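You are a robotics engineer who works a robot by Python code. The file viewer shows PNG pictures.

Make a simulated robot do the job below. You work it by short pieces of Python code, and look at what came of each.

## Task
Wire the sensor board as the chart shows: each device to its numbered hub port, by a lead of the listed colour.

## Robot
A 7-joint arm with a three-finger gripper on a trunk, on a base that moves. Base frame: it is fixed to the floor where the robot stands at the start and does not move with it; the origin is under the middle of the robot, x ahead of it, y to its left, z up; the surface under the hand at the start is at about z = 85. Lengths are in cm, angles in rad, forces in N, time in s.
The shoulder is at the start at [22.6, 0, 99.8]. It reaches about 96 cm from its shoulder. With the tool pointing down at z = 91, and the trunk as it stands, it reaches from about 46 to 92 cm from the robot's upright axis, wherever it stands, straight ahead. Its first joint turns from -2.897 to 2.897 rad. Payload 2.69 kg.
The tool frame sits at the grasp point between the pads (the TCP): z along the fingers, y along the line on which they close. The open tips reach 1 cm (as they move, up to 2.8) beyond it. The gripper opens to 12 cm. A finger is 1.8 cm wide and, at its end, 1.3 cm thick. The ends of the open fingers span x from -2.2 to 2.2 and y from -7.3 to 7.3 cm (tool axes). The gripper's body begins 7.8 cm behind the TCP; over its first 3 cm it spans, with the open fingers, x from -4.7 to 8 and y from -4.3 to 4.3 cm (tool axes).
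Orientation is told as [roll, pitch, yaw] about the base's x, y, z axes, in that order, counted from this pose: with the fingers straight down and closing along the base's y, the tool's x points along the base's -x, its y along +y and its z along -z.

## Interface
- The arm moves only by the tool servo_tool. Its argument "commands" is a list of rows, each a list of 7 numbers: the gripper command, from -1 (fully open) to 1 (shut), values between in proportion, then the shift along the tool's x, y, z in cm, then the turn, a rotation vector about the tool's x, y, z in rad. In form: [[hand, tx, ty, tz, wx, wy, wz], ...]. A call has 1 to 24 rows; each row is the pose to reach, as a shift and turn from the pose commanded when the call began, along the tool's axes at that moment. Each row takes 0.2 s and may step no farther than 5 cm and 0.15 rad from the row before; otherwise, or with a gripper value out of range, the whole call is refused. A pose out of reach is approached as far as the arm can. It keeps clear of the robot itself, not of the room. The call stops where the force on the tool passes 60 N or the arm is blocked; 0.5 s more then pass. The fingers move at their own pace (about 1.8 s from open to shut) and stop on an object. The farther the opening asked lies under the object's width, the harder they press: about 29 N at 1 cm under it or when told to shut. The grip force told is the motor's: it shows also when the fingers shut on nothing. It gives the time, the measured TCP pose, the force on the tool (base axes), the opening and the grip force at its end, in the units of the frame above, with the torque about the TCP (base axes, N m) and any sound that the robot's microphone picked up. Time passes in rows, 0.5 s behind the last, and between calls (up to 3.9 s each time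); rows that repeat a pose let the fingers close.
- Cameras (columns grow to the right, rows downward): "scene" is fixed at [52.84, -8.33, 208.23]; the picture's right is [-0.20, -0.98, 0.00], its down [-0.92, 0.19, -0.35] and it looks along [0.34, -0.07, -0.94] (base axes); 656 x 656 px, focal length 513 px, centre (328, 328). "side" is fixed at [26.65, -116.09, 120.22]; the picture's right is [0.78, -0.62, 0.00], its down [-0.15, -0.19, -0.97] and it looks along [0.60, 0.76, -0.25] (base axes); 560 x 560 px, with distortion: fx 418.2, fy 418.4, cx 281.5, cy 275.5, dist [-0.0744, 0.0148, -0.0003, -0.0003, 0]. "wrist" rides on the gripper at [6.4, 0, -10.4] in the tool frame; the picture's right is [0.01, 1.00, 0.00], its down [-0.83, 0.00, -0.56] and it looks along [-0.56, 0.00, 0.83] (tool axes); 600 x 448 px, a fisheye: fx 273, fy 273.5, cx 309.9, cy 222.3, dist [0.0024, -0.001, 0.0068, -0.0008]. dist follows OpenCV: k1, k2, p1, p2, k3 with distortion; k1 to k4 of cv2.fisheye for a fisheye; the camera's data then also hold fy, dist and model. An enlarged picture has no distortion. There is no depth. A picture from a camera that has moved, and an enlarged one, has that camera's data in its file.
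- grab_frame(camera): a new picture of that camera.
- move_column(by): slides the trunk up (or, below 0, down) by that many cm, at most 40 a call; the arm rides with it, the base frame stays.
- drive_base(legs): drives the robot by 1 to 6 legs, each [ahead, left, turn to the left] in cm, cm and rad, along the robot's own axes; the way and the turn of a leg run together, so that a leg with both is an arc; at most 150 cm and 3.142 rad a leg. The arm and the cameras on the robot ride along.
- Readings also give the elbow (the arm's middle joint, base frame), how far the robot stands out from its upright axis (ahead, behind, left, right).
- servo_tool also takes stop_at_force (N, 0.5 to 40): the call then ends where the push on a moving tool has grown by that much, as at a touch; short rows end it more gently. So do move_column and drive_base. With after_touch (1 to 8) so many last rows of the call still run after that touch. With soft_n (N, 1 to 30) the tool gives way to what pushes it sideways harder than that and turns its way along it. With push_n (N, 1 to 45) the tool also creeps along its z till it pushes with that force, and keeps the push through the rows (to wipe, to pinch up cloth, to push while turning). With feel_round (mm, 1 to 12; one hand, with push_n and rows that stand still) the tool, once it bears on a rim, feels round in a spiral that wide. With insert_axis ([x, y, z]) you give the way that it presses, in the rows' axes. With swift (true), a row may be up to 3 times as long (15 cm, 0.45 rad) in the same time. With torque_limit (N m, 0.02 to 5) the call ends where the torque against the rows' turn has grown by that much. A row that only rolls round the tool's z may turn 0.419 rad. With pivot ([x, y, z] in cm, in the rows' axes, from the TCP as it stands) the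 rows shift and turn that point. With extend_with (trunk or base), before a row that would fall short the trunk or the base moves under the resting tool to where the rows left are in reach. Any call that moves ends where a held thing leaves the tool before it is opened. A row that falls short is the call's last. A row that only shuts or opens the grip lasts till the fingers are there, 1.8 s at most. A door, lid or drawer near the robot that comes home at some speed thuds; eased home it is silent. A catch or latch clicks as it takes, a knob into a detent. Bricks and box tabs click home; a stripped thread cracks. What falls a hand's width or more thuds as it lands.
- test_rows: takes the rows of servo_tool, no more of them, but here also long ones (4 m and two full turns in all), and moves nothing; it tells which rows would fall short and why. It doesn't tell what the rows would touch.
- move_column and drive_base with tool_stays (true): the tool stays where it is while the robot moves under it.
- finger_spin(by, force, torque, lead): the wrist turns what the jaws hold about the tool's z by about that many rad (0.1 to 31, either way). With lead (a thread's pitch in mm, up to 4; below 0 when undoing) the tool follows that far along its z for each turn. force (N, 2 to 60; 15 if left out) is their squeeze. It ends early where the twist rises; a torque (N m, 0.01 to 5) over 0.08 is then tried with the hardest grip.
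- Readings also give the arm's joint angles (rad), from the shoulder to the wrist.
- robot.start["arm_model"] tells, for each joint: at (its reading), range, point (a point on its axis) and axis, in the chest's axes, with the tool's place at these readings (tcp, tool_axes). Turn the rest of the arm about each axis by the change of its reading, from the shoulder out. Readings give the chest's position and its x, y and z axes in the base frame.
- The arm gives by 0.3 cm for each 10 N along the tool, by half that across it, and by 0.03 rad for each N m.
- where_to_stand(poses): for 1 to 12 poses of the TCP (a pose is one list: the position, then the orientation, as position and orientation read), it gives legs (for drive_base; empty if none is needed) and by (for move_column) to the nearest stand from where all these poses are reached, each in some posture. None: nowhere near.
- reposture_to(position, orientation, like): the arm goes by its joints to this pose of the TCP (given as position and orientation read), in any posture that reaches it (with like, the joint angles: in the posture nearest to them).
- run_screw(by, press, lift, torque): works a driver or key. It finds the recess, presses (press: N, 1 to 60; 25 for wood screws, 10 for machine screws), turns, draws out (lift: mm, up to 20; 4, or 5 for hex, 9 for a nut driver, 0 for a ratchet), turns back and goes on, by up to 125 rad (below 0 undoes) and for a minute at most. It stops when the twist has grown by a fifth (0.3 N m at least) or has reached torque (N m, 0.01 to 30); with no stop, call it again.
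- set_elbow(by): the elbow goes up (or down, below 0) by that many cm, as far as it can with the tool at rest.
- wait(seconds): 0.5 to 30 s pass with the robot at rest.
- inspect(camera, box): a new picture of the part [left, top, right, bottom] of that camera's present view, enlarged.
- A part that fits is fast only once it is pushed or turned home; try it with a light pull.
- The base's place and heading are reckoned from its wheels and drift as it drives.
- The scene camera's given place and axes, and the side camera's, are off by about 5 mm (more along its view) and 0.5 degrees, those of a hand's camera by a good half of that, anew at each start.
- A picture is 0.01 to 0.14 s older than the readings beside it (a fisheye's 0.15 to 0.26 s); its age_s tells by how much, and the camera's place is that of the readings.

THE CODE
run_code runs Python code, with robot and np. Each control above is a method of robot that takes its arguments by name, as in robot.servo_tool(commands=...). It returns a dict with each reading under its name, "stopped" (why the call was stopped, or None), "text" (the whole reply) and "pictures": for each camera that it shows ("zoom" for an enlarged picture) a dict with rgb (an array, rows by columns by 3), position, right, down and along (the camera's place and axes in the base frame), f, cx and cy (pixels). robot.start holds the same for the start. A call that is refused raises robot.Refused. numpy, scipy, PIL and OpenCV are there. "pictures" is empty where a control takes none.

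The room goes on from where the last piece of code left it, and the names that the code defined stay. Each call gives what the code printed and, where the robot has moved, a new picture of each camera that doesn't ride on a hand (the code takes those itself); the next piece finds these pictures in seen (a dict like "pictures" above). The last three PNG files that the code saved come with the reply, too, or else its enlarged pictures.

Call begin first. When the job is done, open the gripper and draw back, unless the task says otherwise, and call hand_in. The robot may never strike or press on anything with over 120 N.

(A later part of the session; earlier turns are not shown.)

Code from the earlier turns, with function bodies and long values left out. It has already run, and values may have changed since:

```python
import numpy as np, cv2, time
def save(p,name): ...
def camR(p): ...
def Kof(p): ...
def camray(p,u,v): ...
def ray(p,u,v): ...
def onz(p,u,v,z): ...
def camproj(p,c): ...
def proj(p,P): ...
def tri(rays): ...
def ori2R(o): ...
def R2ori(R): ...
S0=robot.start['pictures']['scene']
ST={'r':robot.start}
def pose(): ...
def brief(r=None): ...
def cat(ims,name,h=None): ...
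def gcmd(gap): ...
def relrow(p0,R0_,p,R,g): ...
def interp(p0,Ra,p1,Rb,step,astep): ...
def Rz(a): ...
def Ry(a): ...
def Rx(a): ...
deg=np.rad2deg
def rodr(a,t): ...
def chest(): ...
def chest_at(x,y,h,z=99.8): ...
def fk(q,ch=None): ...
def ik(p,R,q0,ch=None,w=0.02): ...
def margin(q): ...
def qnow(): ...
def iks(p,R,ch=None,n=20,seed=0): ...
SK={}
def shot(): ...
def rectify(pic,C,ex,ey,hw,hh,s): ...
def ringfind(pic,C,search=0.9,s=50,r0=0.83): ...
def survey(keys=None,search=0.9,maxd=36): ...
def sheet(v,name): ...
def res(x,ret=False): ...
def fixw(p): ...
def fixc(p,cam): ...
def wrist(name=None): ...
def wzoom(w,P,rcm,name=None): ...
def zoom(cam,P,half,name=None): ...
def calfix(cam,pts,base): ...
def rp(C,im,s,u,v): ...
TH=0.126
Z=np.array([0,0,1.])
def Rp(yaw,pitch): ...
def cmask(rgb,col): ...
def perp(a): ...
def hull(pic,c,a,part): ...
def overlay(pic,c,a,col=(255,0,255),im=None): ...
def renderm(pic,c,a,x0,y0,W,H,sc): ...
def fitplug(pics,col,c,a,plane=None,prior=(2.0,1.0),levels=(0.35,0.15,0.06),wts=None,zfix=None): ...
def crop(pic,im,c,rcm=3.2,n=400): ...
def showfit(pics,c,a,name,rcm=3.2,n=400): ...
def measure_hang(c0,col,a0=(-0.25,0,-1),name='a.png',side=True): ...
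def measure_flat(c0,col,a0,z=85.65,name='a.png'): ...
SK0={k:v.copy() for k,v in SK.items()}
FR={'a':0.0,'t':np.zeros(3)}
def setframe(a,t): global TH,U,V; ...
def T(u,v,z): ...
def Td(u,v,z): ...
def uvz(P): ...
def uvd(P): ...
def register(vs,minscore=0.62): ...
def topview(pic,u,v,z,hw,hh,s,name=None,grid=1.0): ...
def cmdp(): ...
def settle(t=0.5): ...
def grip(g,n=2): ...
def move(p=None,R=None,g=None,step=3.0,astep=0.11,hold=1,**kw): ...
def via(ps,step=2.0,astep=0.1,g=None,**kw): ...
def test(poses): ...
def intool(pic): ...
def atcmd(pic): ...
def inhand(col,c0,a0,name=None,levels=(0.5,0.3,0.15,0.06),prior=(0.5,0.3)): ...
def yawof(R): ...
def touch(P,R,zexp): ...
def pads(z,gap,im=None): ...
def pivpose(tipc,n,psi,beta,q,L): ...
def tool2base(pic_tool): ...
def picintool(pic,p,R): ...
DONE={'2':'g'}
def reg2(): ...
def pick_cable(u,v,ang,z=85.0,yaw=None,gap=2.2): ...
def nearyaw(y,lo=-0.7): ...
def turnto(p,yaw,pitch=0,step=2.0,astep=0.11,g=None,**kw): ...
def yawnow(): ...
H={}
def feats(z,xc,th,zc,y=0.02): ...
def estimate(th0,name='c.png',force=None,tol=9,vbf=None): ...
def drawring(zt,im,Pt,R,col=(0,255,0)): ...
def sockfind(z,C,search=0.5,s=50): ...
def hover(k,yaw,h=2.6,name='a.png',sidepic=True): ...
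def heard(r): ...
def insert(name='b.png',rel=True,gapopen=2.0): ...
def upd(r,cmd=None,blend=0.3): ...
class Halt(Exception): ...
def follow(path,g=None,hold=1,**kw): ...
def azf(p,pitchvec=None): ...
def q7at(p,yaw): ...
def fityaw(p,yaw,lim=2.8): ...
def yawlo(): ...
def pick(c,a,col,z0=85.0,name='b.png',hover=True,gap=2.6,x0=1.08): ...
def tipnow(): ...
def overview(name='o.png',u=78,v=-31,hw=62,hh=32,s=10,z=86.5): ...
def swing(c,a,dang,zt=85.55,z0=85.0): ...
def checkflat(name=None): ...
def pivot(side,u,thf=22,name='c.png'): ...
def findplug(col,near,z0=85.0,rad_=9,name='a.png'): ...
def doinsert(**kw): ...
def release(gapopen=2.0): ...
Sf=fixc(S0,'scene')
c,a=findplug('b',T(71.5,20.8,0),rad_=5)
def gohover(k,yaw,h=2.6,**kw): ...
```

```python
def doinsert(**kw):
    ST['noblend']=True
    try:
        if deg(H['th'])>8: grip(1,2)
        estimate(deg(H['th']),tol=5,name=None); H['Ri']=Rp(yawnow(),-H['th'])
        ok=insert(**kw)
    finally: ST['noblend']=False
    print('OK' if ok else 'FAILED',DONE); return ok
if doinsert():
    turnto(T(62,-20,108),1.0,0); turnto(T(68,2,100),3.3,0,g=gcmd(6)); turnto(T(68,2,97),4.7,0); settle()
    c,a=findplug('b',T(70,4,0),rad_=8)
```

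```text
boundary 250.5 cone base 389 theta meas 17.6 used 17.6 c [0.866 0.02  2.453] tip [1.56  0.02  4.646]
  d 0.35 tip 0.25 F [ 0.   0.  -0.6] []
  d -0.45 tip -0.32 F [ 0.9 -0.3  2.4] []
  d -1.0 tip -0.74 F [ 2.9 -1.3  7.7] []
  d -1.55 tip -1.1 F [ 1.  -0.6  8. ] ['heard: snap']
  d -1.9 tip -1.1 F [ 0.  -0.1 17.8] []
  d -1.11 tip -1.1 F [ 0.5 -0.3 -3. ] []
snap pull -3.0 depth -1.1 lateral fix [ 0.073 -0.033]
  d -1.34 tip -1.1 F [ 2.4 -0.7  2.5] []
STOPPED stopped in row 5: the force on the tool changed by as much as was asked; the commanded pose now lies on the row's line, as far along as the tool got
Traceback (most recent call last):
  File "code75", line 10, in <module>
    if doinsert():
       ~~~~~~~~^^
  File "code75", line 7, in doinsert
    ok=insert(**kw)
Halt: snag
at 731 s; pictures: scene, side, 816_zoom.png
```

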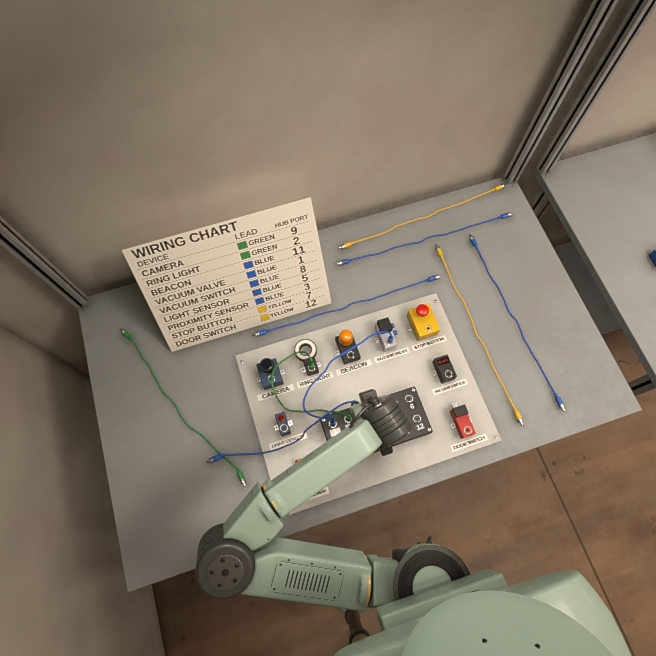

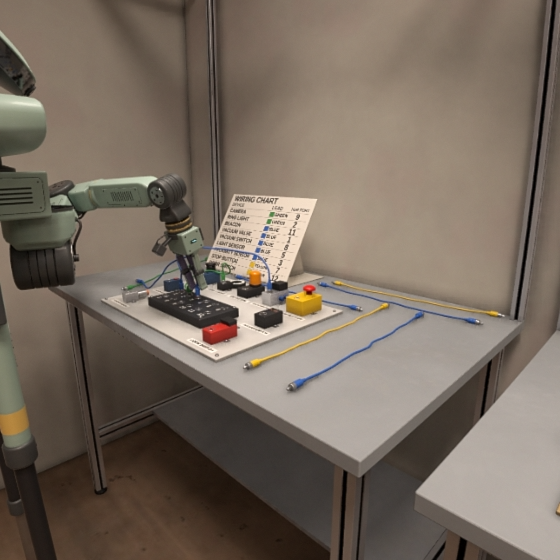

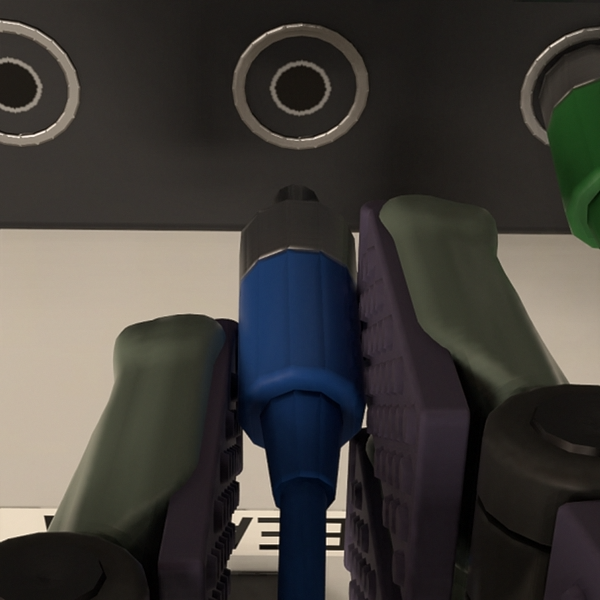

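```python
ST['noblend']=False
settle(); print(ST['r']['text']); print(uvz(pose()[0]))
w=wrist(); cat([zoom('side',T(70,-28,96),32),w],'a.png',600); zoom('scene',T(72,-26,95),45,'b.png');
```

```text
t: 731.3
position: [73.75, -19.64, 93.48]
orientation: [0.001, -0.306, 0.131]
force: [0.0, -0.2, -0.2]
mean force: [0.05, 0.05, 0.14]
torque: [-0.01, 0.01, -0.03]
finger_gap: 1.96
gripper_force: 0.0
joint angles: [-1.248, 1.801, 1.196, 2.461, 1.429, 1.532, 1.852]
elbow: [49.66, 11.02, 112.8]
trunk travel left (down, up): [-60.9, 0.4]
robot x, y, heading: [16.32, -24.72, 0.101]
stands out: [60.5, 30.6, 38.3, 30.6]
chest position: [28.98, -23.33, 103.19]
chest axes: [[0.9944, 0.1058, 0.0], [-0.1058, 0.9944, 0.0], [0.0, 0.0, 1.0]]
[ 70.694 -29.387  93.48 ]
at 731 s; pictures: scene, side, a.png, b.png
```

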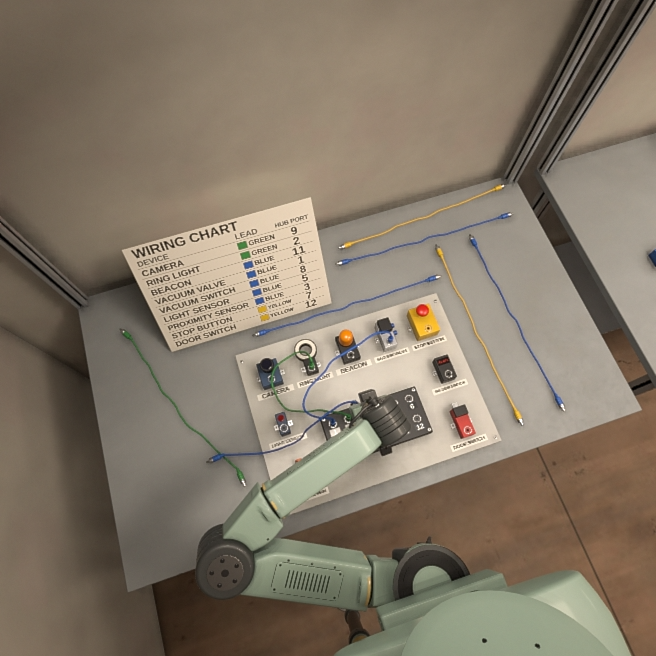

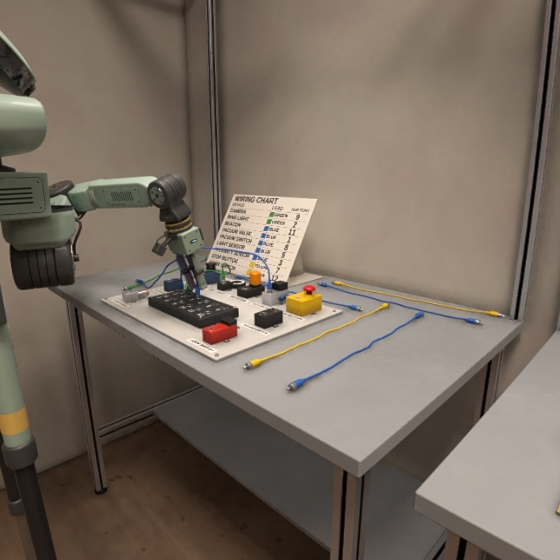

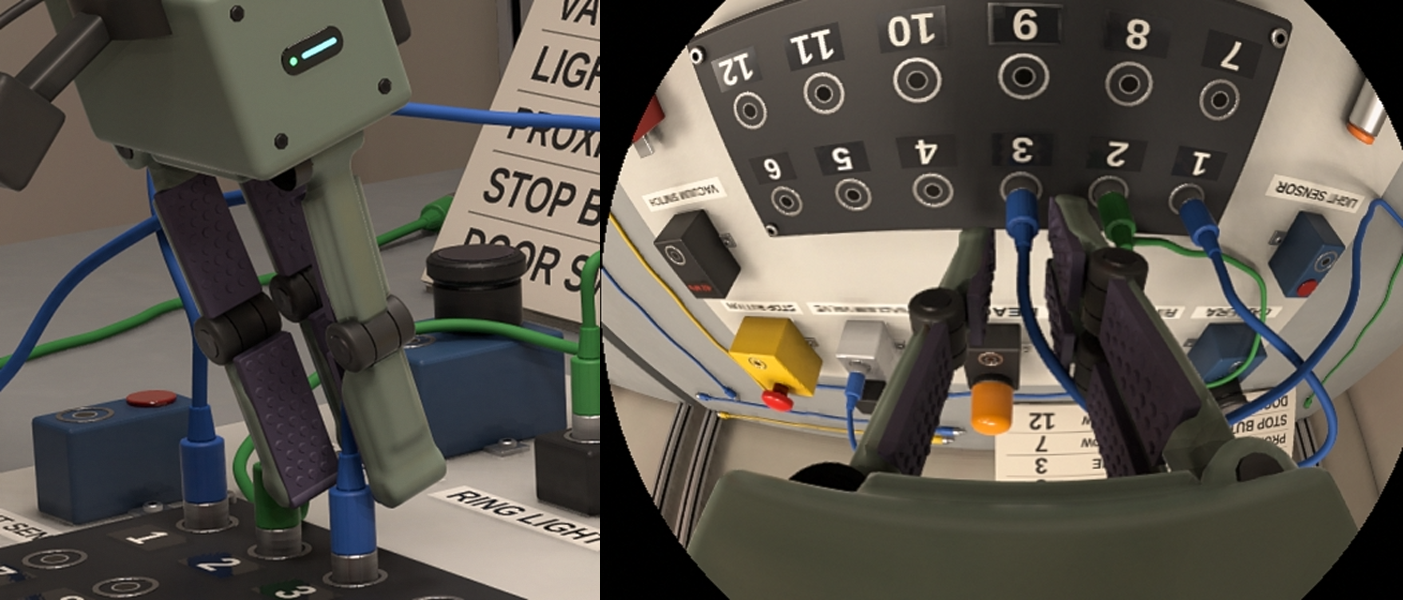

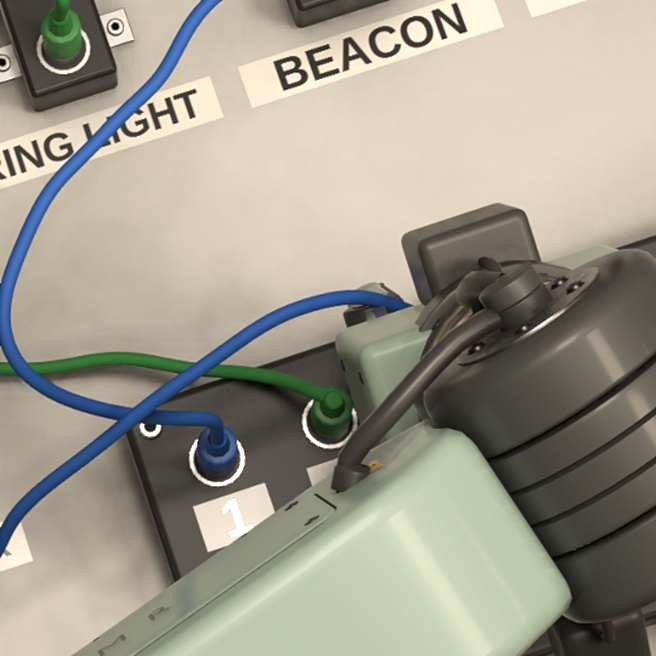

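```python
xh=Rz(TH)@np.array([-1.,0,0])
r=move(cmdp()[0]+xh*1.2+Z*0.8,step=0.4,stop_at_force=3); brief()
Rv=cmdp()[1]
r=turnto(cmdp()[0]+xh*4.5+Z*2.0,TH,-0.1,step=0.6,stop_at_force=3); brief()
if not r['stopped']: r=turnto(cmdp()[0]+Z*9,TH,0,step=1.0,stop_at_force=3); brief()
w=wrist(); cat([zoom('side',T(70,-25,96),40),w],'a.png',600)
```

```text
STOPPED stopped in row 4: the force on the tool changed by as much as was asked; the commanded pose now lies on the row's line, as far along as the tool got
t 732.6 p [73.14, -19.89, 93.75] o [0.0, -0.306, 0.132] F [0.4, 0.5, -1.3] T [-0.03, 0.02, 0.01] gap 1.96 gf 0.0 stop stopped in row 4: the force on the tool changed by as much as was asked; the commanded pose now lies on the row's line, as far along as the tool got
STOPPED stopped in row 3: the force on the tool changed by as much as was asked; the commanded pose now lies on the row's line, as far along as the tool got
t 733.8 p [72.57, -19.87, 94.14] o [-0.001, -0.266, 0.13] F [-0.7, -0.2, 0.0] T [-0.02, -0.02, -0.01] gap 1.96 gf 0.0 stop stopped in row 3: the force on the tool changed by as much as was asked; the commanded pose now lies on the row's line, as far along as the tool got
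at 734 s; pictures: scene, side, a.png
```

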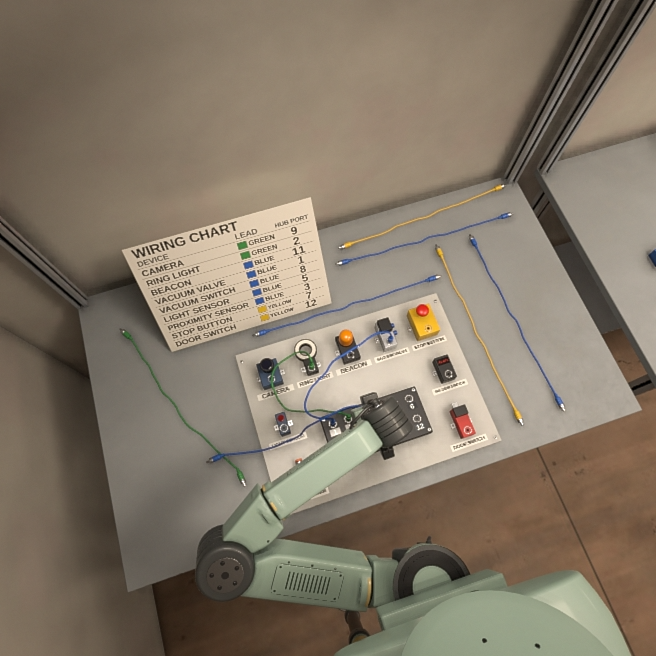

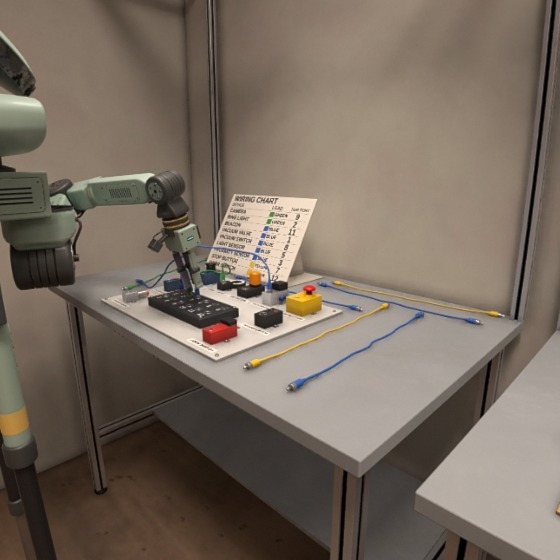

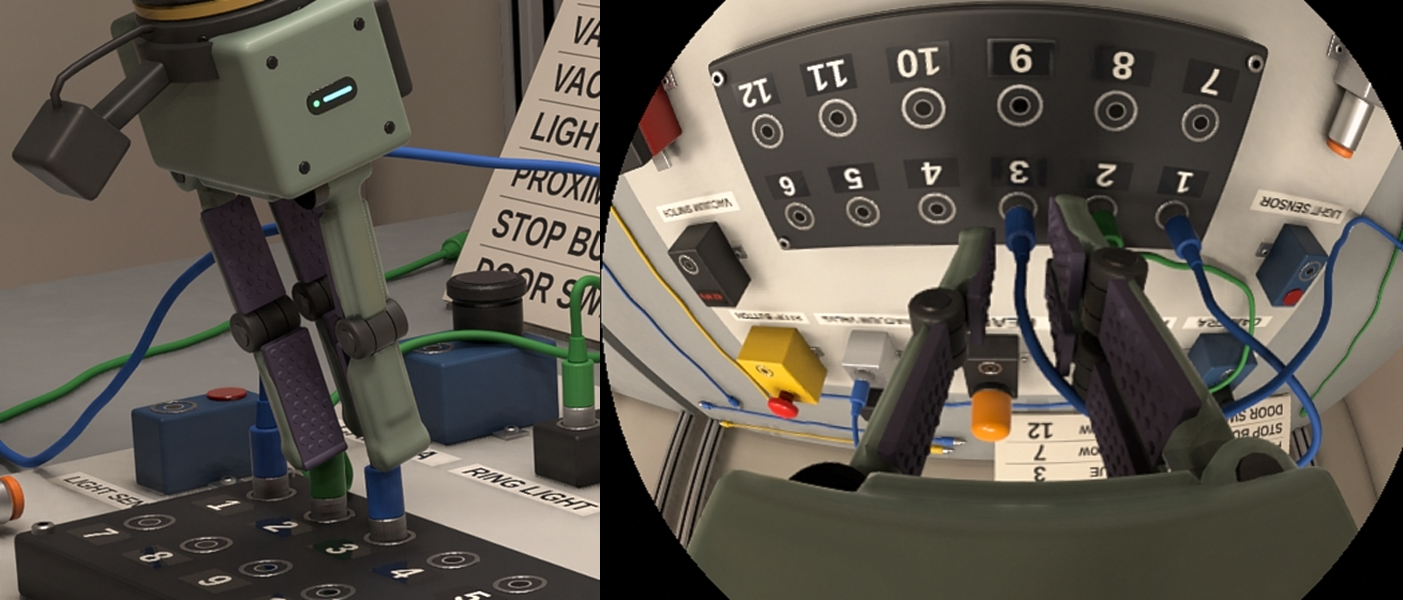

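```python
for i in range(3):
    r=turnto(cmdp()[0]+xh*1.2+Z*0.9,TH,-0.2+0.07*i,step=0.4,stop_at_force=8,hold=2); print(r['position'],r.get('mean force'),r['stopped'])
    if r['stopped'] or np.linalg.norm(r['mean force'])>2: break
else:
    r=turnto(cmdp()[0]+Z*9,TH,0,step=1.0,stop_at_force=6,hold=2); brief()
w=wrist(); cat([zoom('side',T(70,-25,96),40),w],'a.png',600); print(qnow())
```

```text
[71.35, -20.02, 95.03] [-0.41, -0.42, -0.79] None
[70.17, -20.12, 95.99] [0.33, -0.02, 0.28] None
[68.86, -20.38, 96.99] [-0.55, -0.06, -0.04] None
t 742.4 p [68.94, -20.49, 105.89] o [0.0, 0.004, 0.127] F [-0.7, 0.5, 0.6] T [-0.01, -0.01, -0.01] gap 1.96 gf 0.1 stop None
[-1.187  1.943  0.939  2.161  0.888  1.829  1.932]
at 742 s; pictures: scene, side, a.png
```

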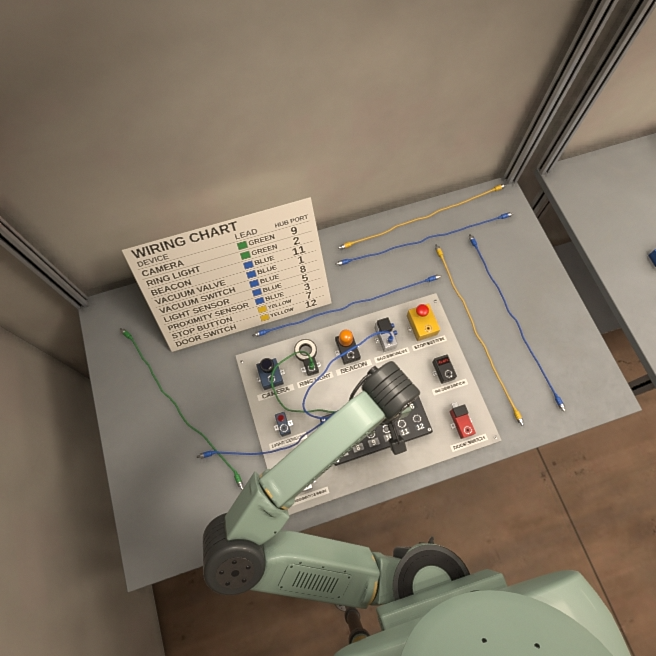

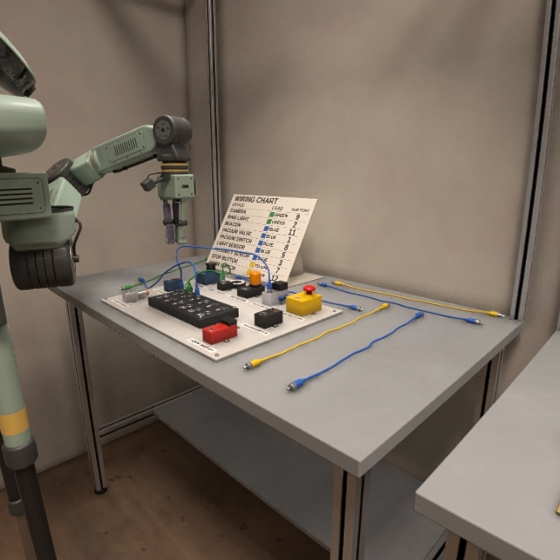

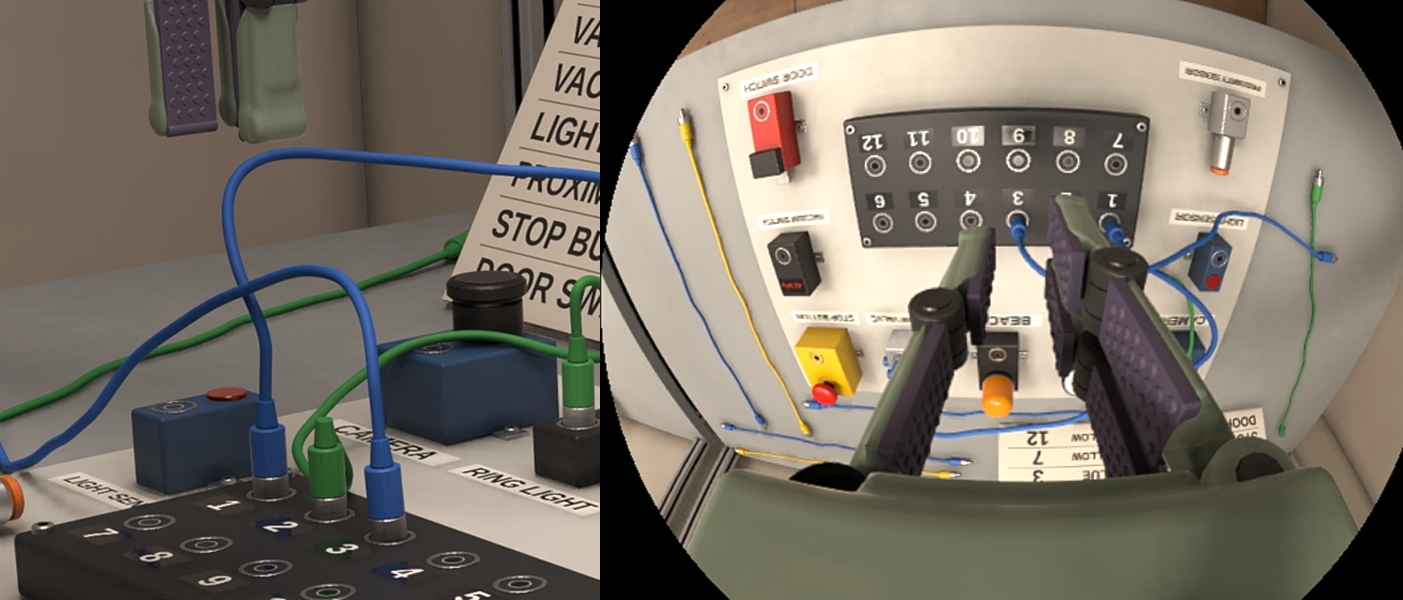

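```python
lib17=r'''
def release(gapopen=2.0,up=2.6,out=3.0):
    DONE[H['k']]=H['col']; grip(gcmd(gapopen),3); ST['noblend']=False; ST['cmd']=pose(); y=yawnow(); xh=Rz(y)@np.array([-1.,0,0]); up=H.get('up',up); out=H.get('out',out)
    pit=np.arcsin(cmdp()[1][2,0])
    for dp,pi_,st in [(Z*up,pit,0.5),(xh*out+Z*2.5,pit*0.3,0.5),(Z*8,0,1.0)]:
        r=turnto(cmdp()[0]+dp,y,pi_,step=st,astep=0.05,stop_at_force=7,hold=2)
        if r['stopped'] or np.linalg.norm(r['mean force'])>2: raise Halt('snag')
    H.pop('up',None); H.pop('out',None)
'''
open('lib17.py','w').write(lib17); exec(lib17)
turnto(T(63,-10,106),1.5,0); turnto(T(68,4,100),3.3,0,g=gcmd(6)); turnto(T(71,4,96),4.7,0); settle()
c,a=findplug('b',T(72,6,0),rad_=7)
w=wrist(); z=wzoom(w,c,9); topview(z,*uvz(c)[:2],85.4,8,8,35,'b.png');
```

```text
found [73.334  8.02  85.65 ] [ 0.077  0.997 -0.002] [0.93]
at 753 s; pictures: scene, side, a.png, b.png
```

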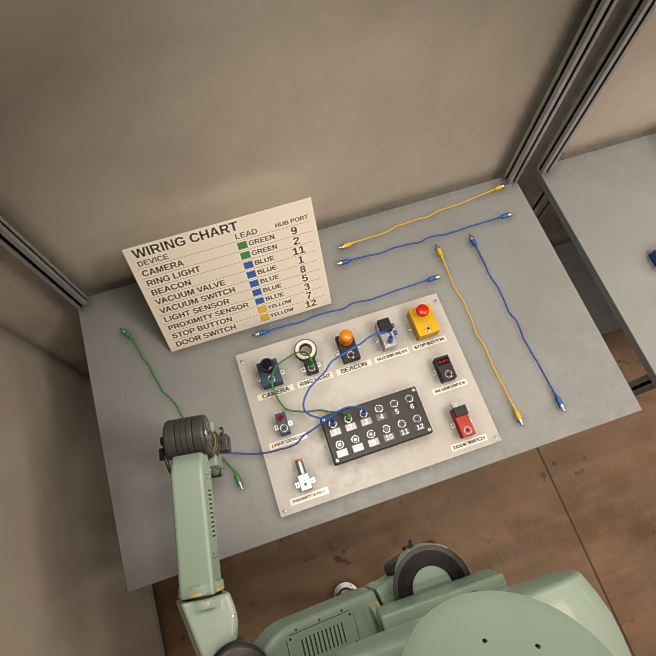

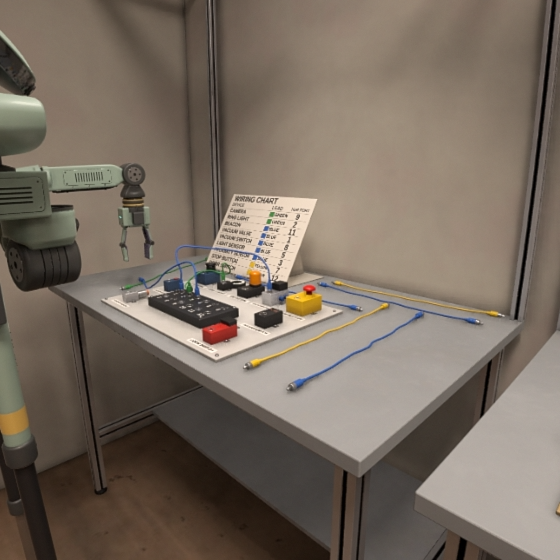

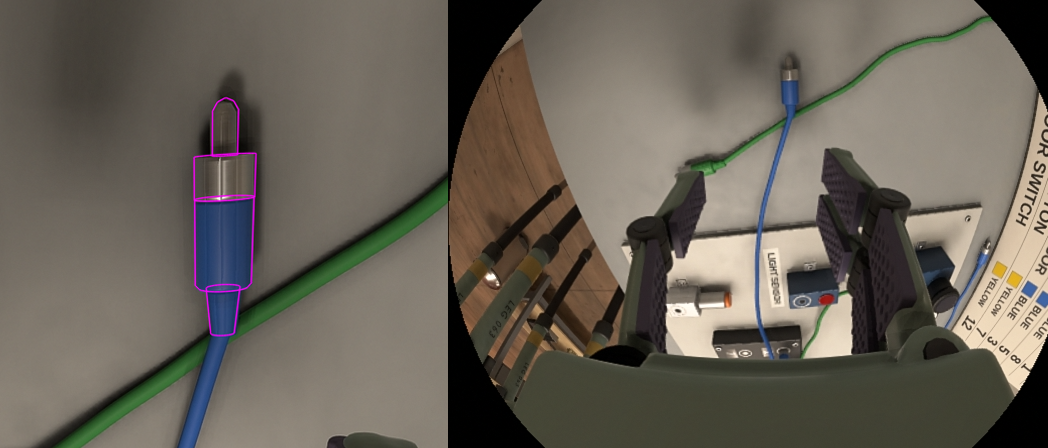

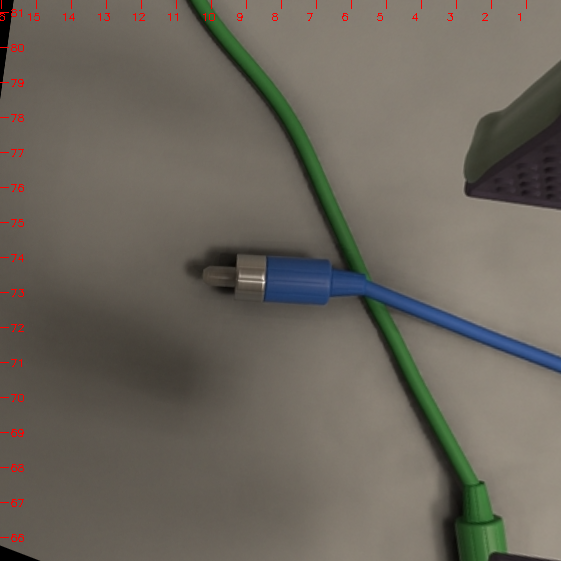

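```python
src=open('lib14.py').read()
src=src.replace("gap=2.6,x0=1.08):","gap=2.6,x0=1.05,zt=0.12):").replace("z0+2.92]","z0+2.8+zt]").replace("if zq>2.66:","if zq>2.68:")
open('lib14.py','w').write(src); exec(src)
pick(c,a,'b',gap=2.2,zt=0.43); grip(1,2); y=yawnow()
turnto(T(70,2,103),y,step=1.2); turnto(T(64,2,103),1.7,step=1.0,astep=0.09); turnto(T(60,1,96),1.7,step=1.2); settle(); checkflat('c.png')
```

```text
flat [73.418  7.997 85.649] [ 0.088  0.996 -0.004] [0.9]
zq 2.67 gap 1.27 gf 7.8 [0.12, 0.04, 0.16] yaw off 0.0
in hand [1.167 0.025 2.666] [ 1.    -0.001  0.   ] [0.93] gap 1.27
check [1.174 0.02  2.666] [ 1.    -0.021  0.   ] [0.94] gap 1.3
at 774 s; pictures: scene, side, b.png, c.png
```

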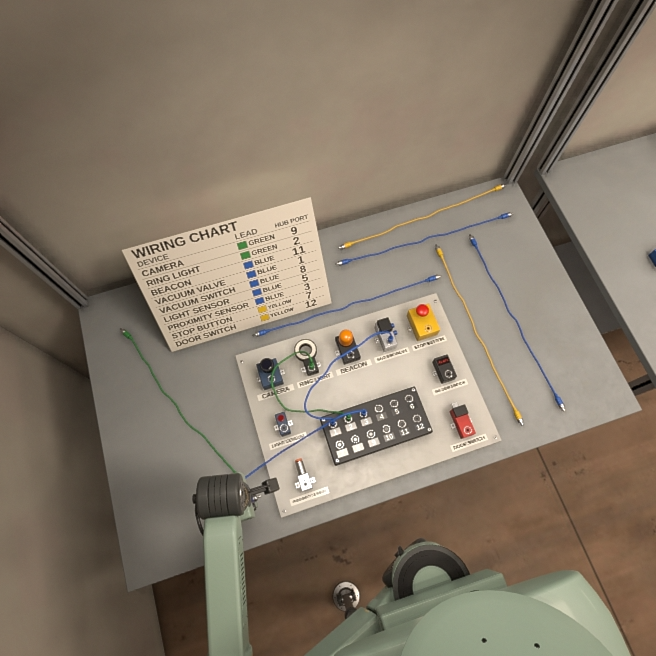

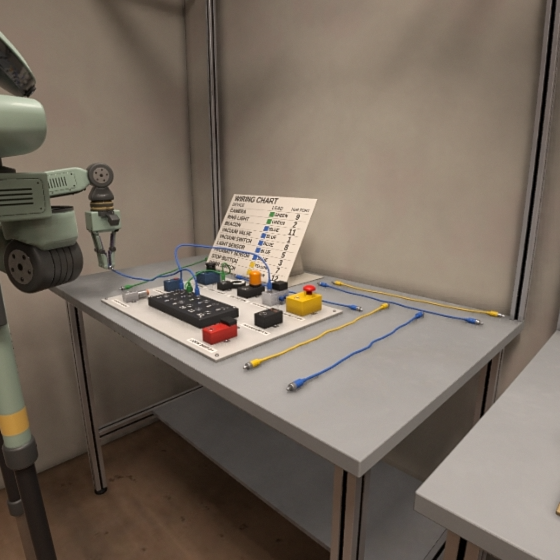

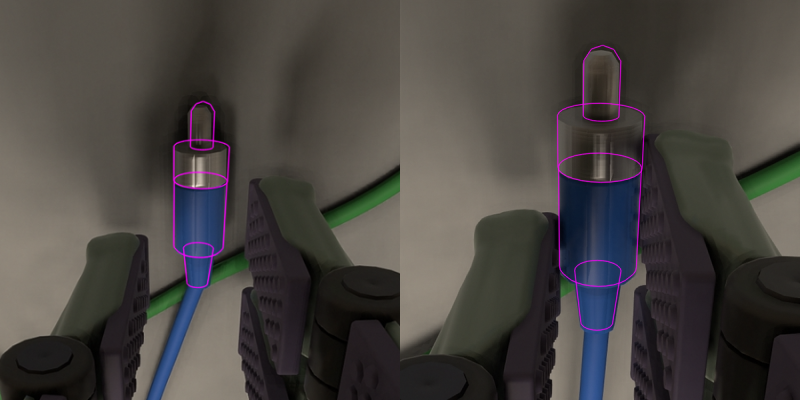

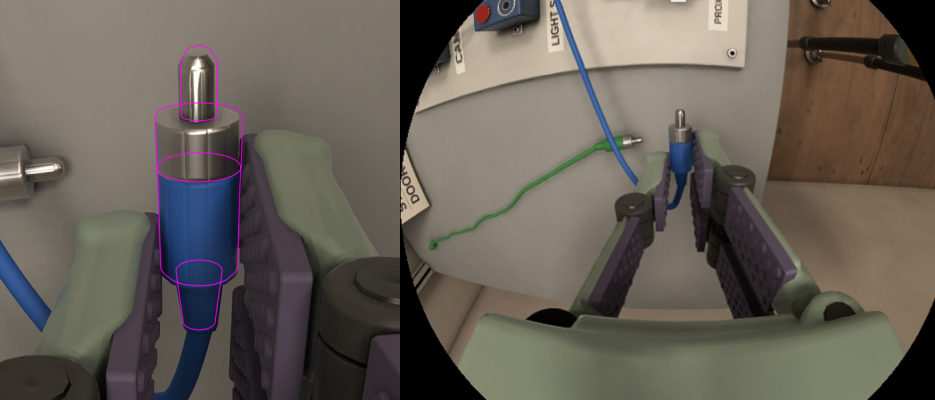

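```python
def reseat():
    p=cmdp()[0]; move([p[0],p[1],85.65+H['zq']+0.5],step=1.0,stop_at_force=6); grip(gcmd(1.02),3); ST['noblend']=True
    try:
        for z in np.arange(85.65+H['zq']-0.1,87.2,-0.15):
            r=move([p[0],p[1],z],step=0.15,hold=2); print(round(z,2),r['position'][2],r['mean force'],r['finger_gap'])
            if r['position'][2]<87.95 or r['mean force'][2]>15: break
        zz=z+r['mean force'][2]/24; H['zq']=0.5*(zz+r['position'][2])-85.65; print('zq',H['zq'])
        move([p[0],p[1],zz+0.1],step=0.2); 
    finally: ST['noblend']=False
    grip(1,2); move([p[0],p[1],90.5],step=0.7); settle(); checkflat('c.png')
move(T(58.5,2,92),step=1); reseat()
```

```text
88.22 88.33 [0.02, 0.32, 1.96] 1.3
88.07 88.32 [0.15, 0.43, 5.21] 1.3
87.92 88.29 [-0.58, -0.25, 7.7] 1.3
87.77 88.01 [-2.02, 0.83, 9.34] 1.3
87.62 87.84 [-2.04, 1.13, 10.07] 1.3
zq 2.2876916666666602
check [1.172 0.017 2.288] [ 1.    -0.005  0.   ] [0.93] gap 1.3
at 787 s; pictures: scene, side, c.png
```

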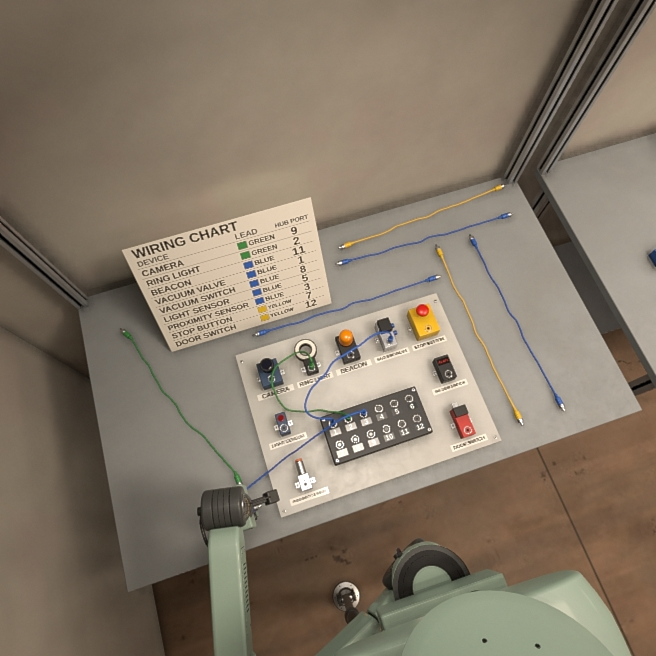

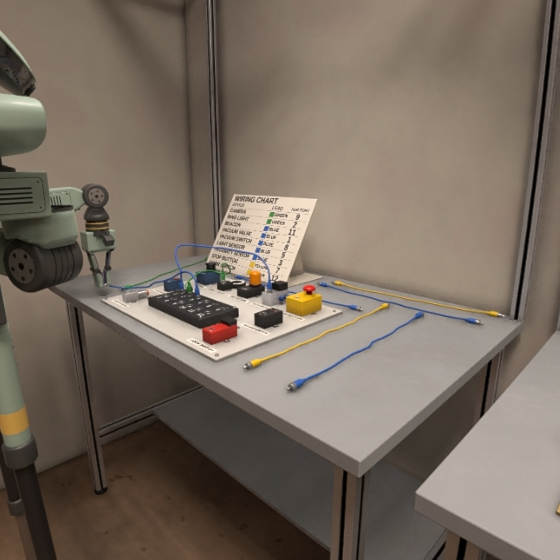

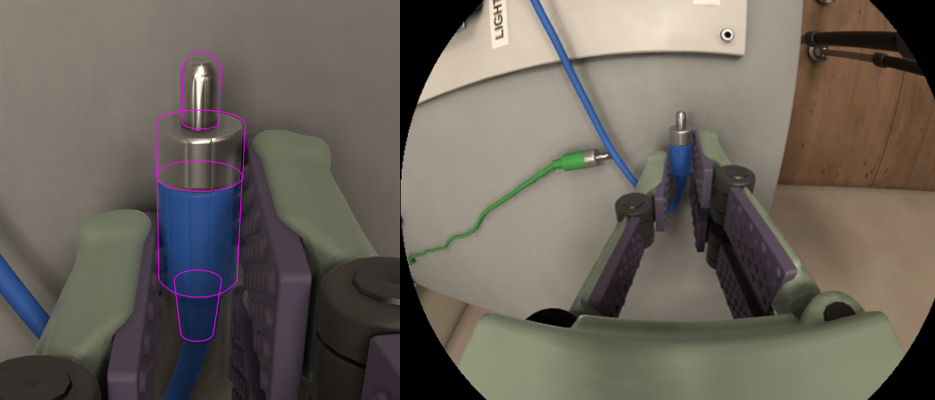

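```python
z=pivot('L',59.5,thf=20)
def sockray(k,search=0.8):
    settle(0.6); w=wrist(); z=atcmd(wzoom(w,SK[k],3)); P,sc_=sockfind(z,SK[k],search); d=P-z['position']; print(k,uvd(P-SK[k]),sc_); return z['position'],d/np.linalg.norm(d)
rays=[]
turnto(T(60,-2,96),1.7,0,step=1.2); 
for v_ in (-3,-11):
    turnto(T(60,v_,97),1.7,0,step=1.2); rays.append(sockray('prox'))
X,e=tri(rays); print(uvz(X),e,uvz(SK['prox']))
zs=zoom('side',SK['prox'],15); im=zs['rgb'].copy()
for P,col in ((X,(255,0,0)),(SK['prox'],(0,255,0))): q=proj(zs,P); cv2.circle(im,(int(q[0]),int(q[1])),3,col,-1)
save(im,'a.png')
```

```text
check [1.165 0.013 2.288] [ 1.    -0.014  0.   ] [0.95] gap 1.3
pivot F [-0.8, 4.3, 0.6] [-0.4, 2.3, 1.2]
gap 1.28 16.5
boundary 242.5 cone base 379 theta meas 17.4 used 17.4 c [0.905 0.02  2.588] tip [1.592 0.02  4.783]
prox [-0.039 -0.297  0.   ] 0.864105224609375
prox [-0.033 -0.097  0.   ] 0.5911750197410583
[ 59.612 -11.971  88.583] [0.0033928771315720864, 0.003392877131557585] [ 59.634 -11.742  88.12 ]
at 807 s; pictures: scene, side, b2.png, c.png, a.png
```

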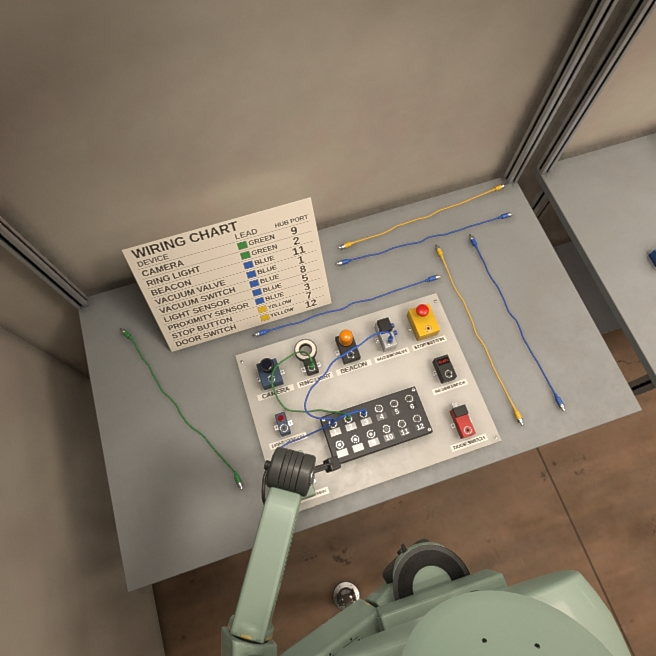

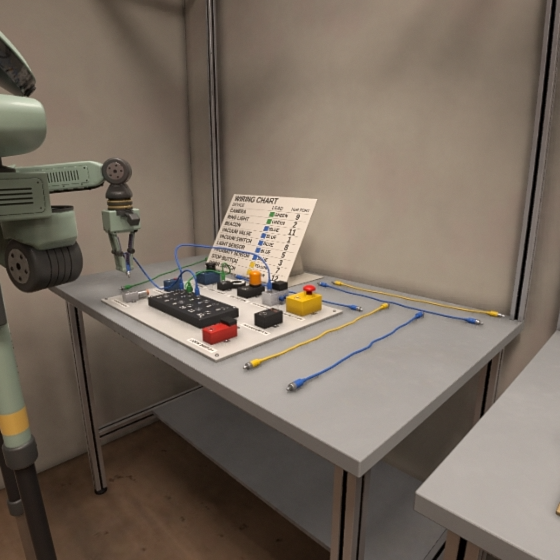

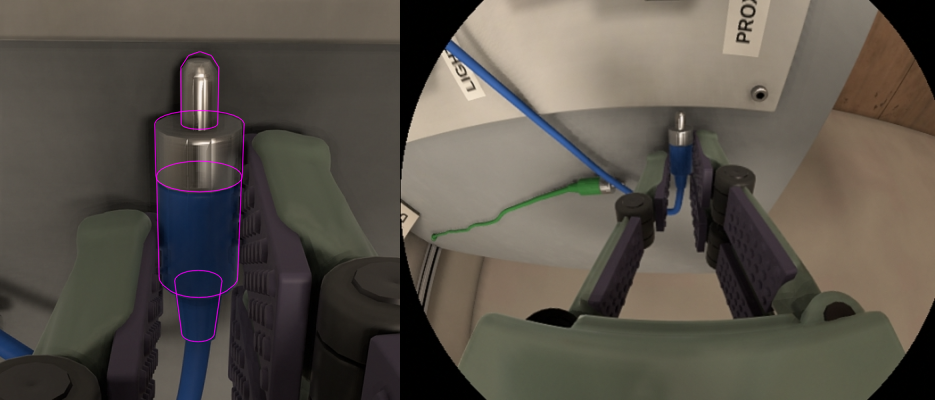

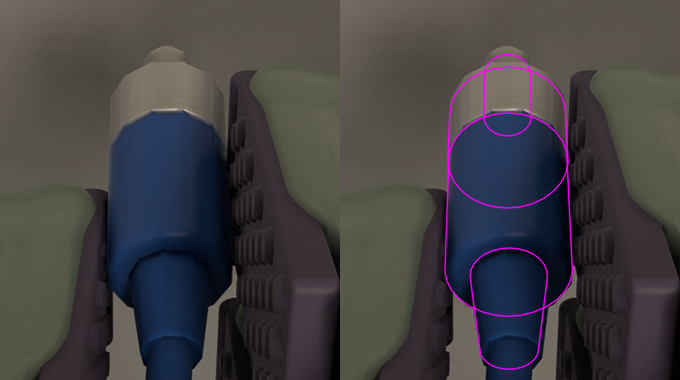

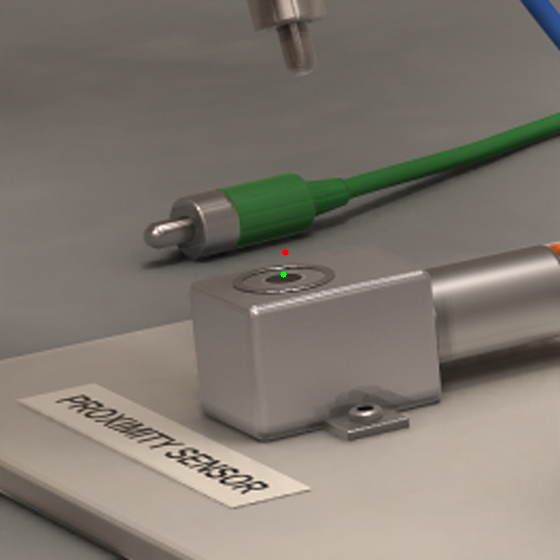

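```python
gohover('prox',1.7)
if H['score']>0.6 and np.linalg.norm(H['tgt']-SK['prox'])<0.45:
    H['out']=0.0; doinsert()
```

```text
boundary 243.5 cone base 379 theta meas 16.9 used 16.9 c [0.894 0.02  2.589] tip [1.563 0.02  4.789]
socket prox offset [0.067 0.052] score 0.68
t 810.1 p [60.6, -3.44, 95.84] o [-0.001, -0.299, 1.701] F [0.8, 0.4, -0.2] T [0.02, -0.01, 0.0] gap 1.28 gf 16.2 stop None
[-1.775  1.939  1.108  2.491  1.196  1.754  0.77 ]
boundary 242.5 cone base 379 theta meas 17.4 used 17.4 c [0.905 0.02  2.588] tip [1.592 0.02  4.783]
  d 0.35 tip 0.29 F [-0.3 -0.1 -0.3] []
  d -0.45 tip -0.22 F [-0.3  0.   6.3] []
on the rim?
  d 0.4 tip 0.27 F [ 0.5 -0.  -0.3] []
FAILED {'2': 'g', 'ring': 'g', '1': 'b', 'valve': 'b', '3': 'b'}
at 816 s; pictures: scene, side, c.png, a.png
```

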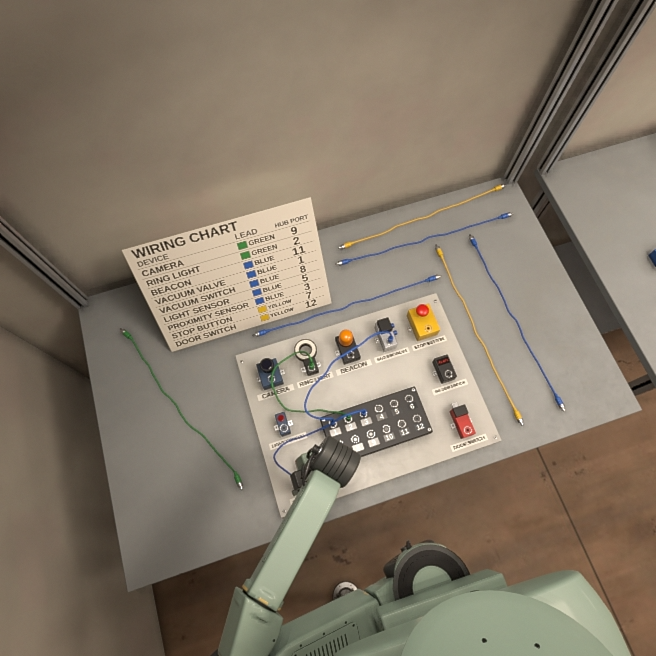

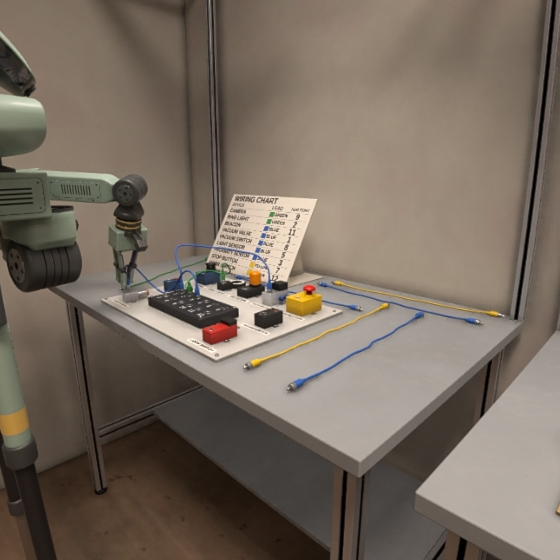

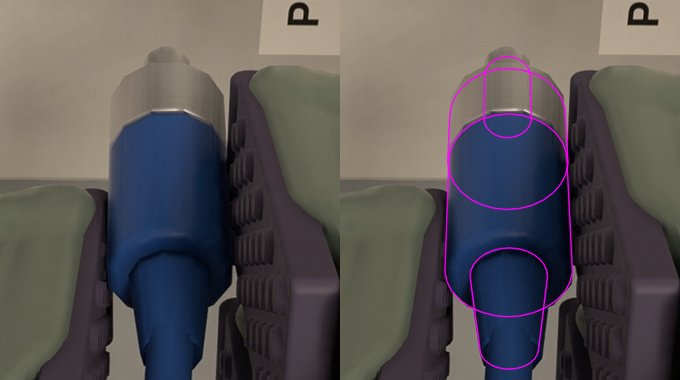

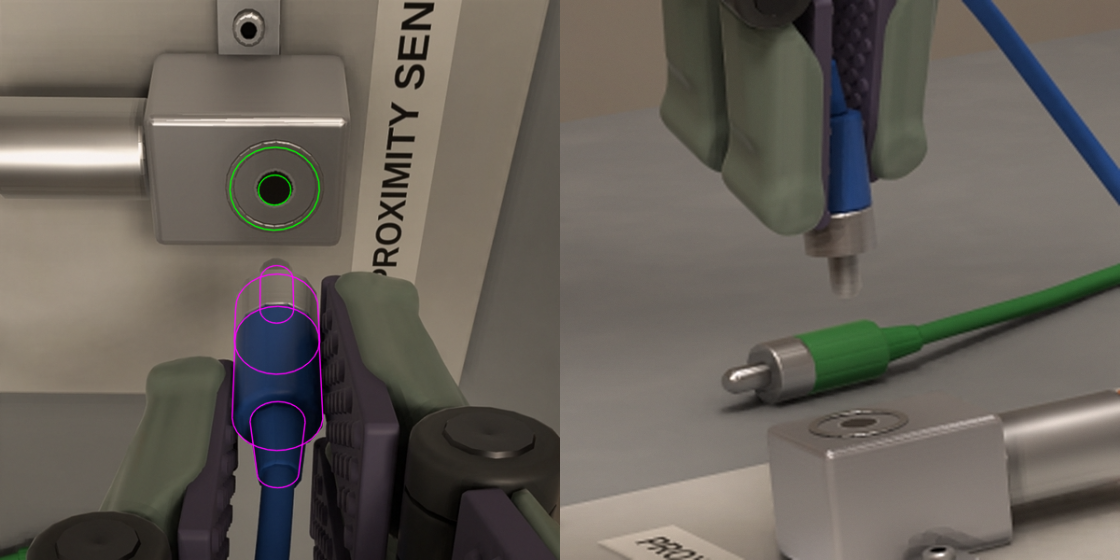

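```python
def closelook(name='a.png'):
    zz=robot.inspect(camera='wrist',box=[275,115,355,195])['pictures']['zoom']; zt=intool(zz); im=zz['rgb'].copy()
    tip=H['tip']+[0.06,-0.02,0]
    for s in (0,0.3,0.6):
        q=proj(zt,tip+H['a']*s); cv2.circle(im,(int(q[0]),int(q[1])),2,(255,0,255),-1)
    cat([im,zoom('side',SK[H['k']]+Z*0.6,8)],name,600)
closelook(); print(pose(),cmdp())
```

```text
(array([60.65, -3.52, 93.45]), array([[ 0.125, -0.991, -0.038],
       [-0.947, -0.131,  0.292],
       [-0.295, -0.001, -0.956]])) (array([60.532, -3.374, 93.578]), array([[ 0.123, -0.992, -0.039],
       [-0.946, -0.129,  0.296],
       [-0.298, -0.   , -0.954]]))
at 816 s; pictures: a.png
```

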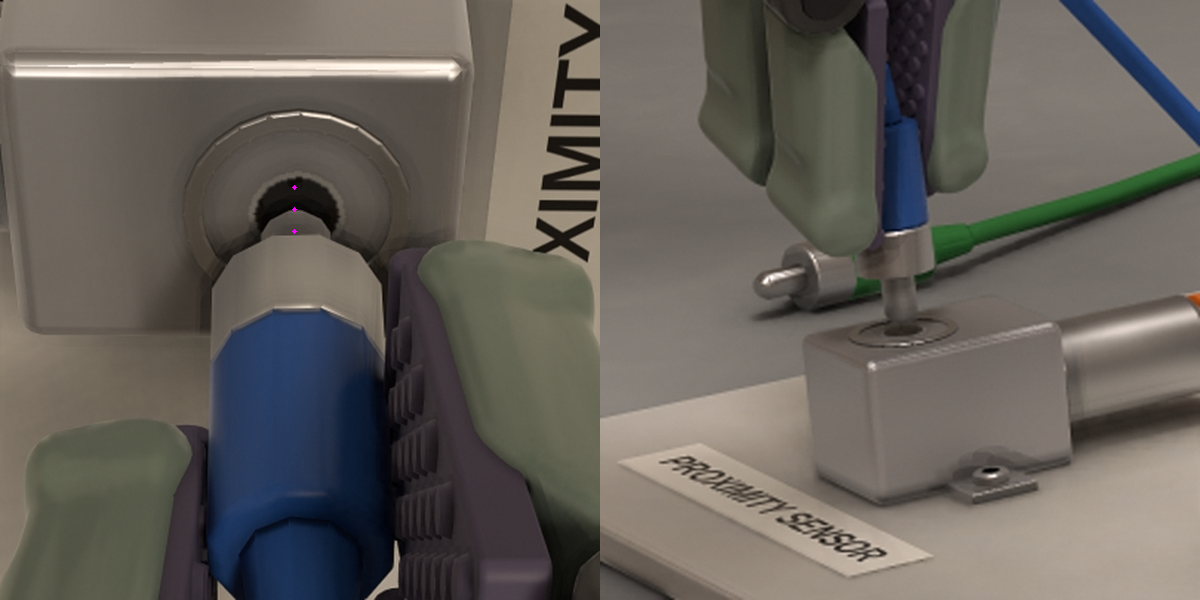

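```python
H['tgt'][2]+=0.2; SK0['prox'][2]+=0.2; setframe(FR['a'],FR['t']); H['out']=0.0
doinsert()
```

```text
boundary 242.5 cone base 380 theta meas 17.8 used 17.8 c [0.905 0.02  2.587] tip [1.61  0.02  4.777]
  d 0.35 tip 0.39 F [ 0.   0.2 -0.2] []
  d -0.45 tip -0.36 F [-0.1 -0.3  3.9] []
  d -1.0 tip -0.74 F [ 2.7 -0.5  8.1] []
  d -1.55 tip -0.97 F [-0.5 -2.5 17.2] ['heard: snap']
  d -0.78 tip -0.97 F [ 0.2 -0.9 -3.4] []
snap pull -3.4 depth -0.97 lateral fix [ 0.067 -0.013]
  d -1.01 tip -0.97 F [-1.1 -2.9  2. ] []
OK {'2': 'g', 'ring': 'g', '1': 'b', 'valve': 'b', '3': 'b', 'prox': 'b'}
at 833 s; pictures: scene, side, b.png
```

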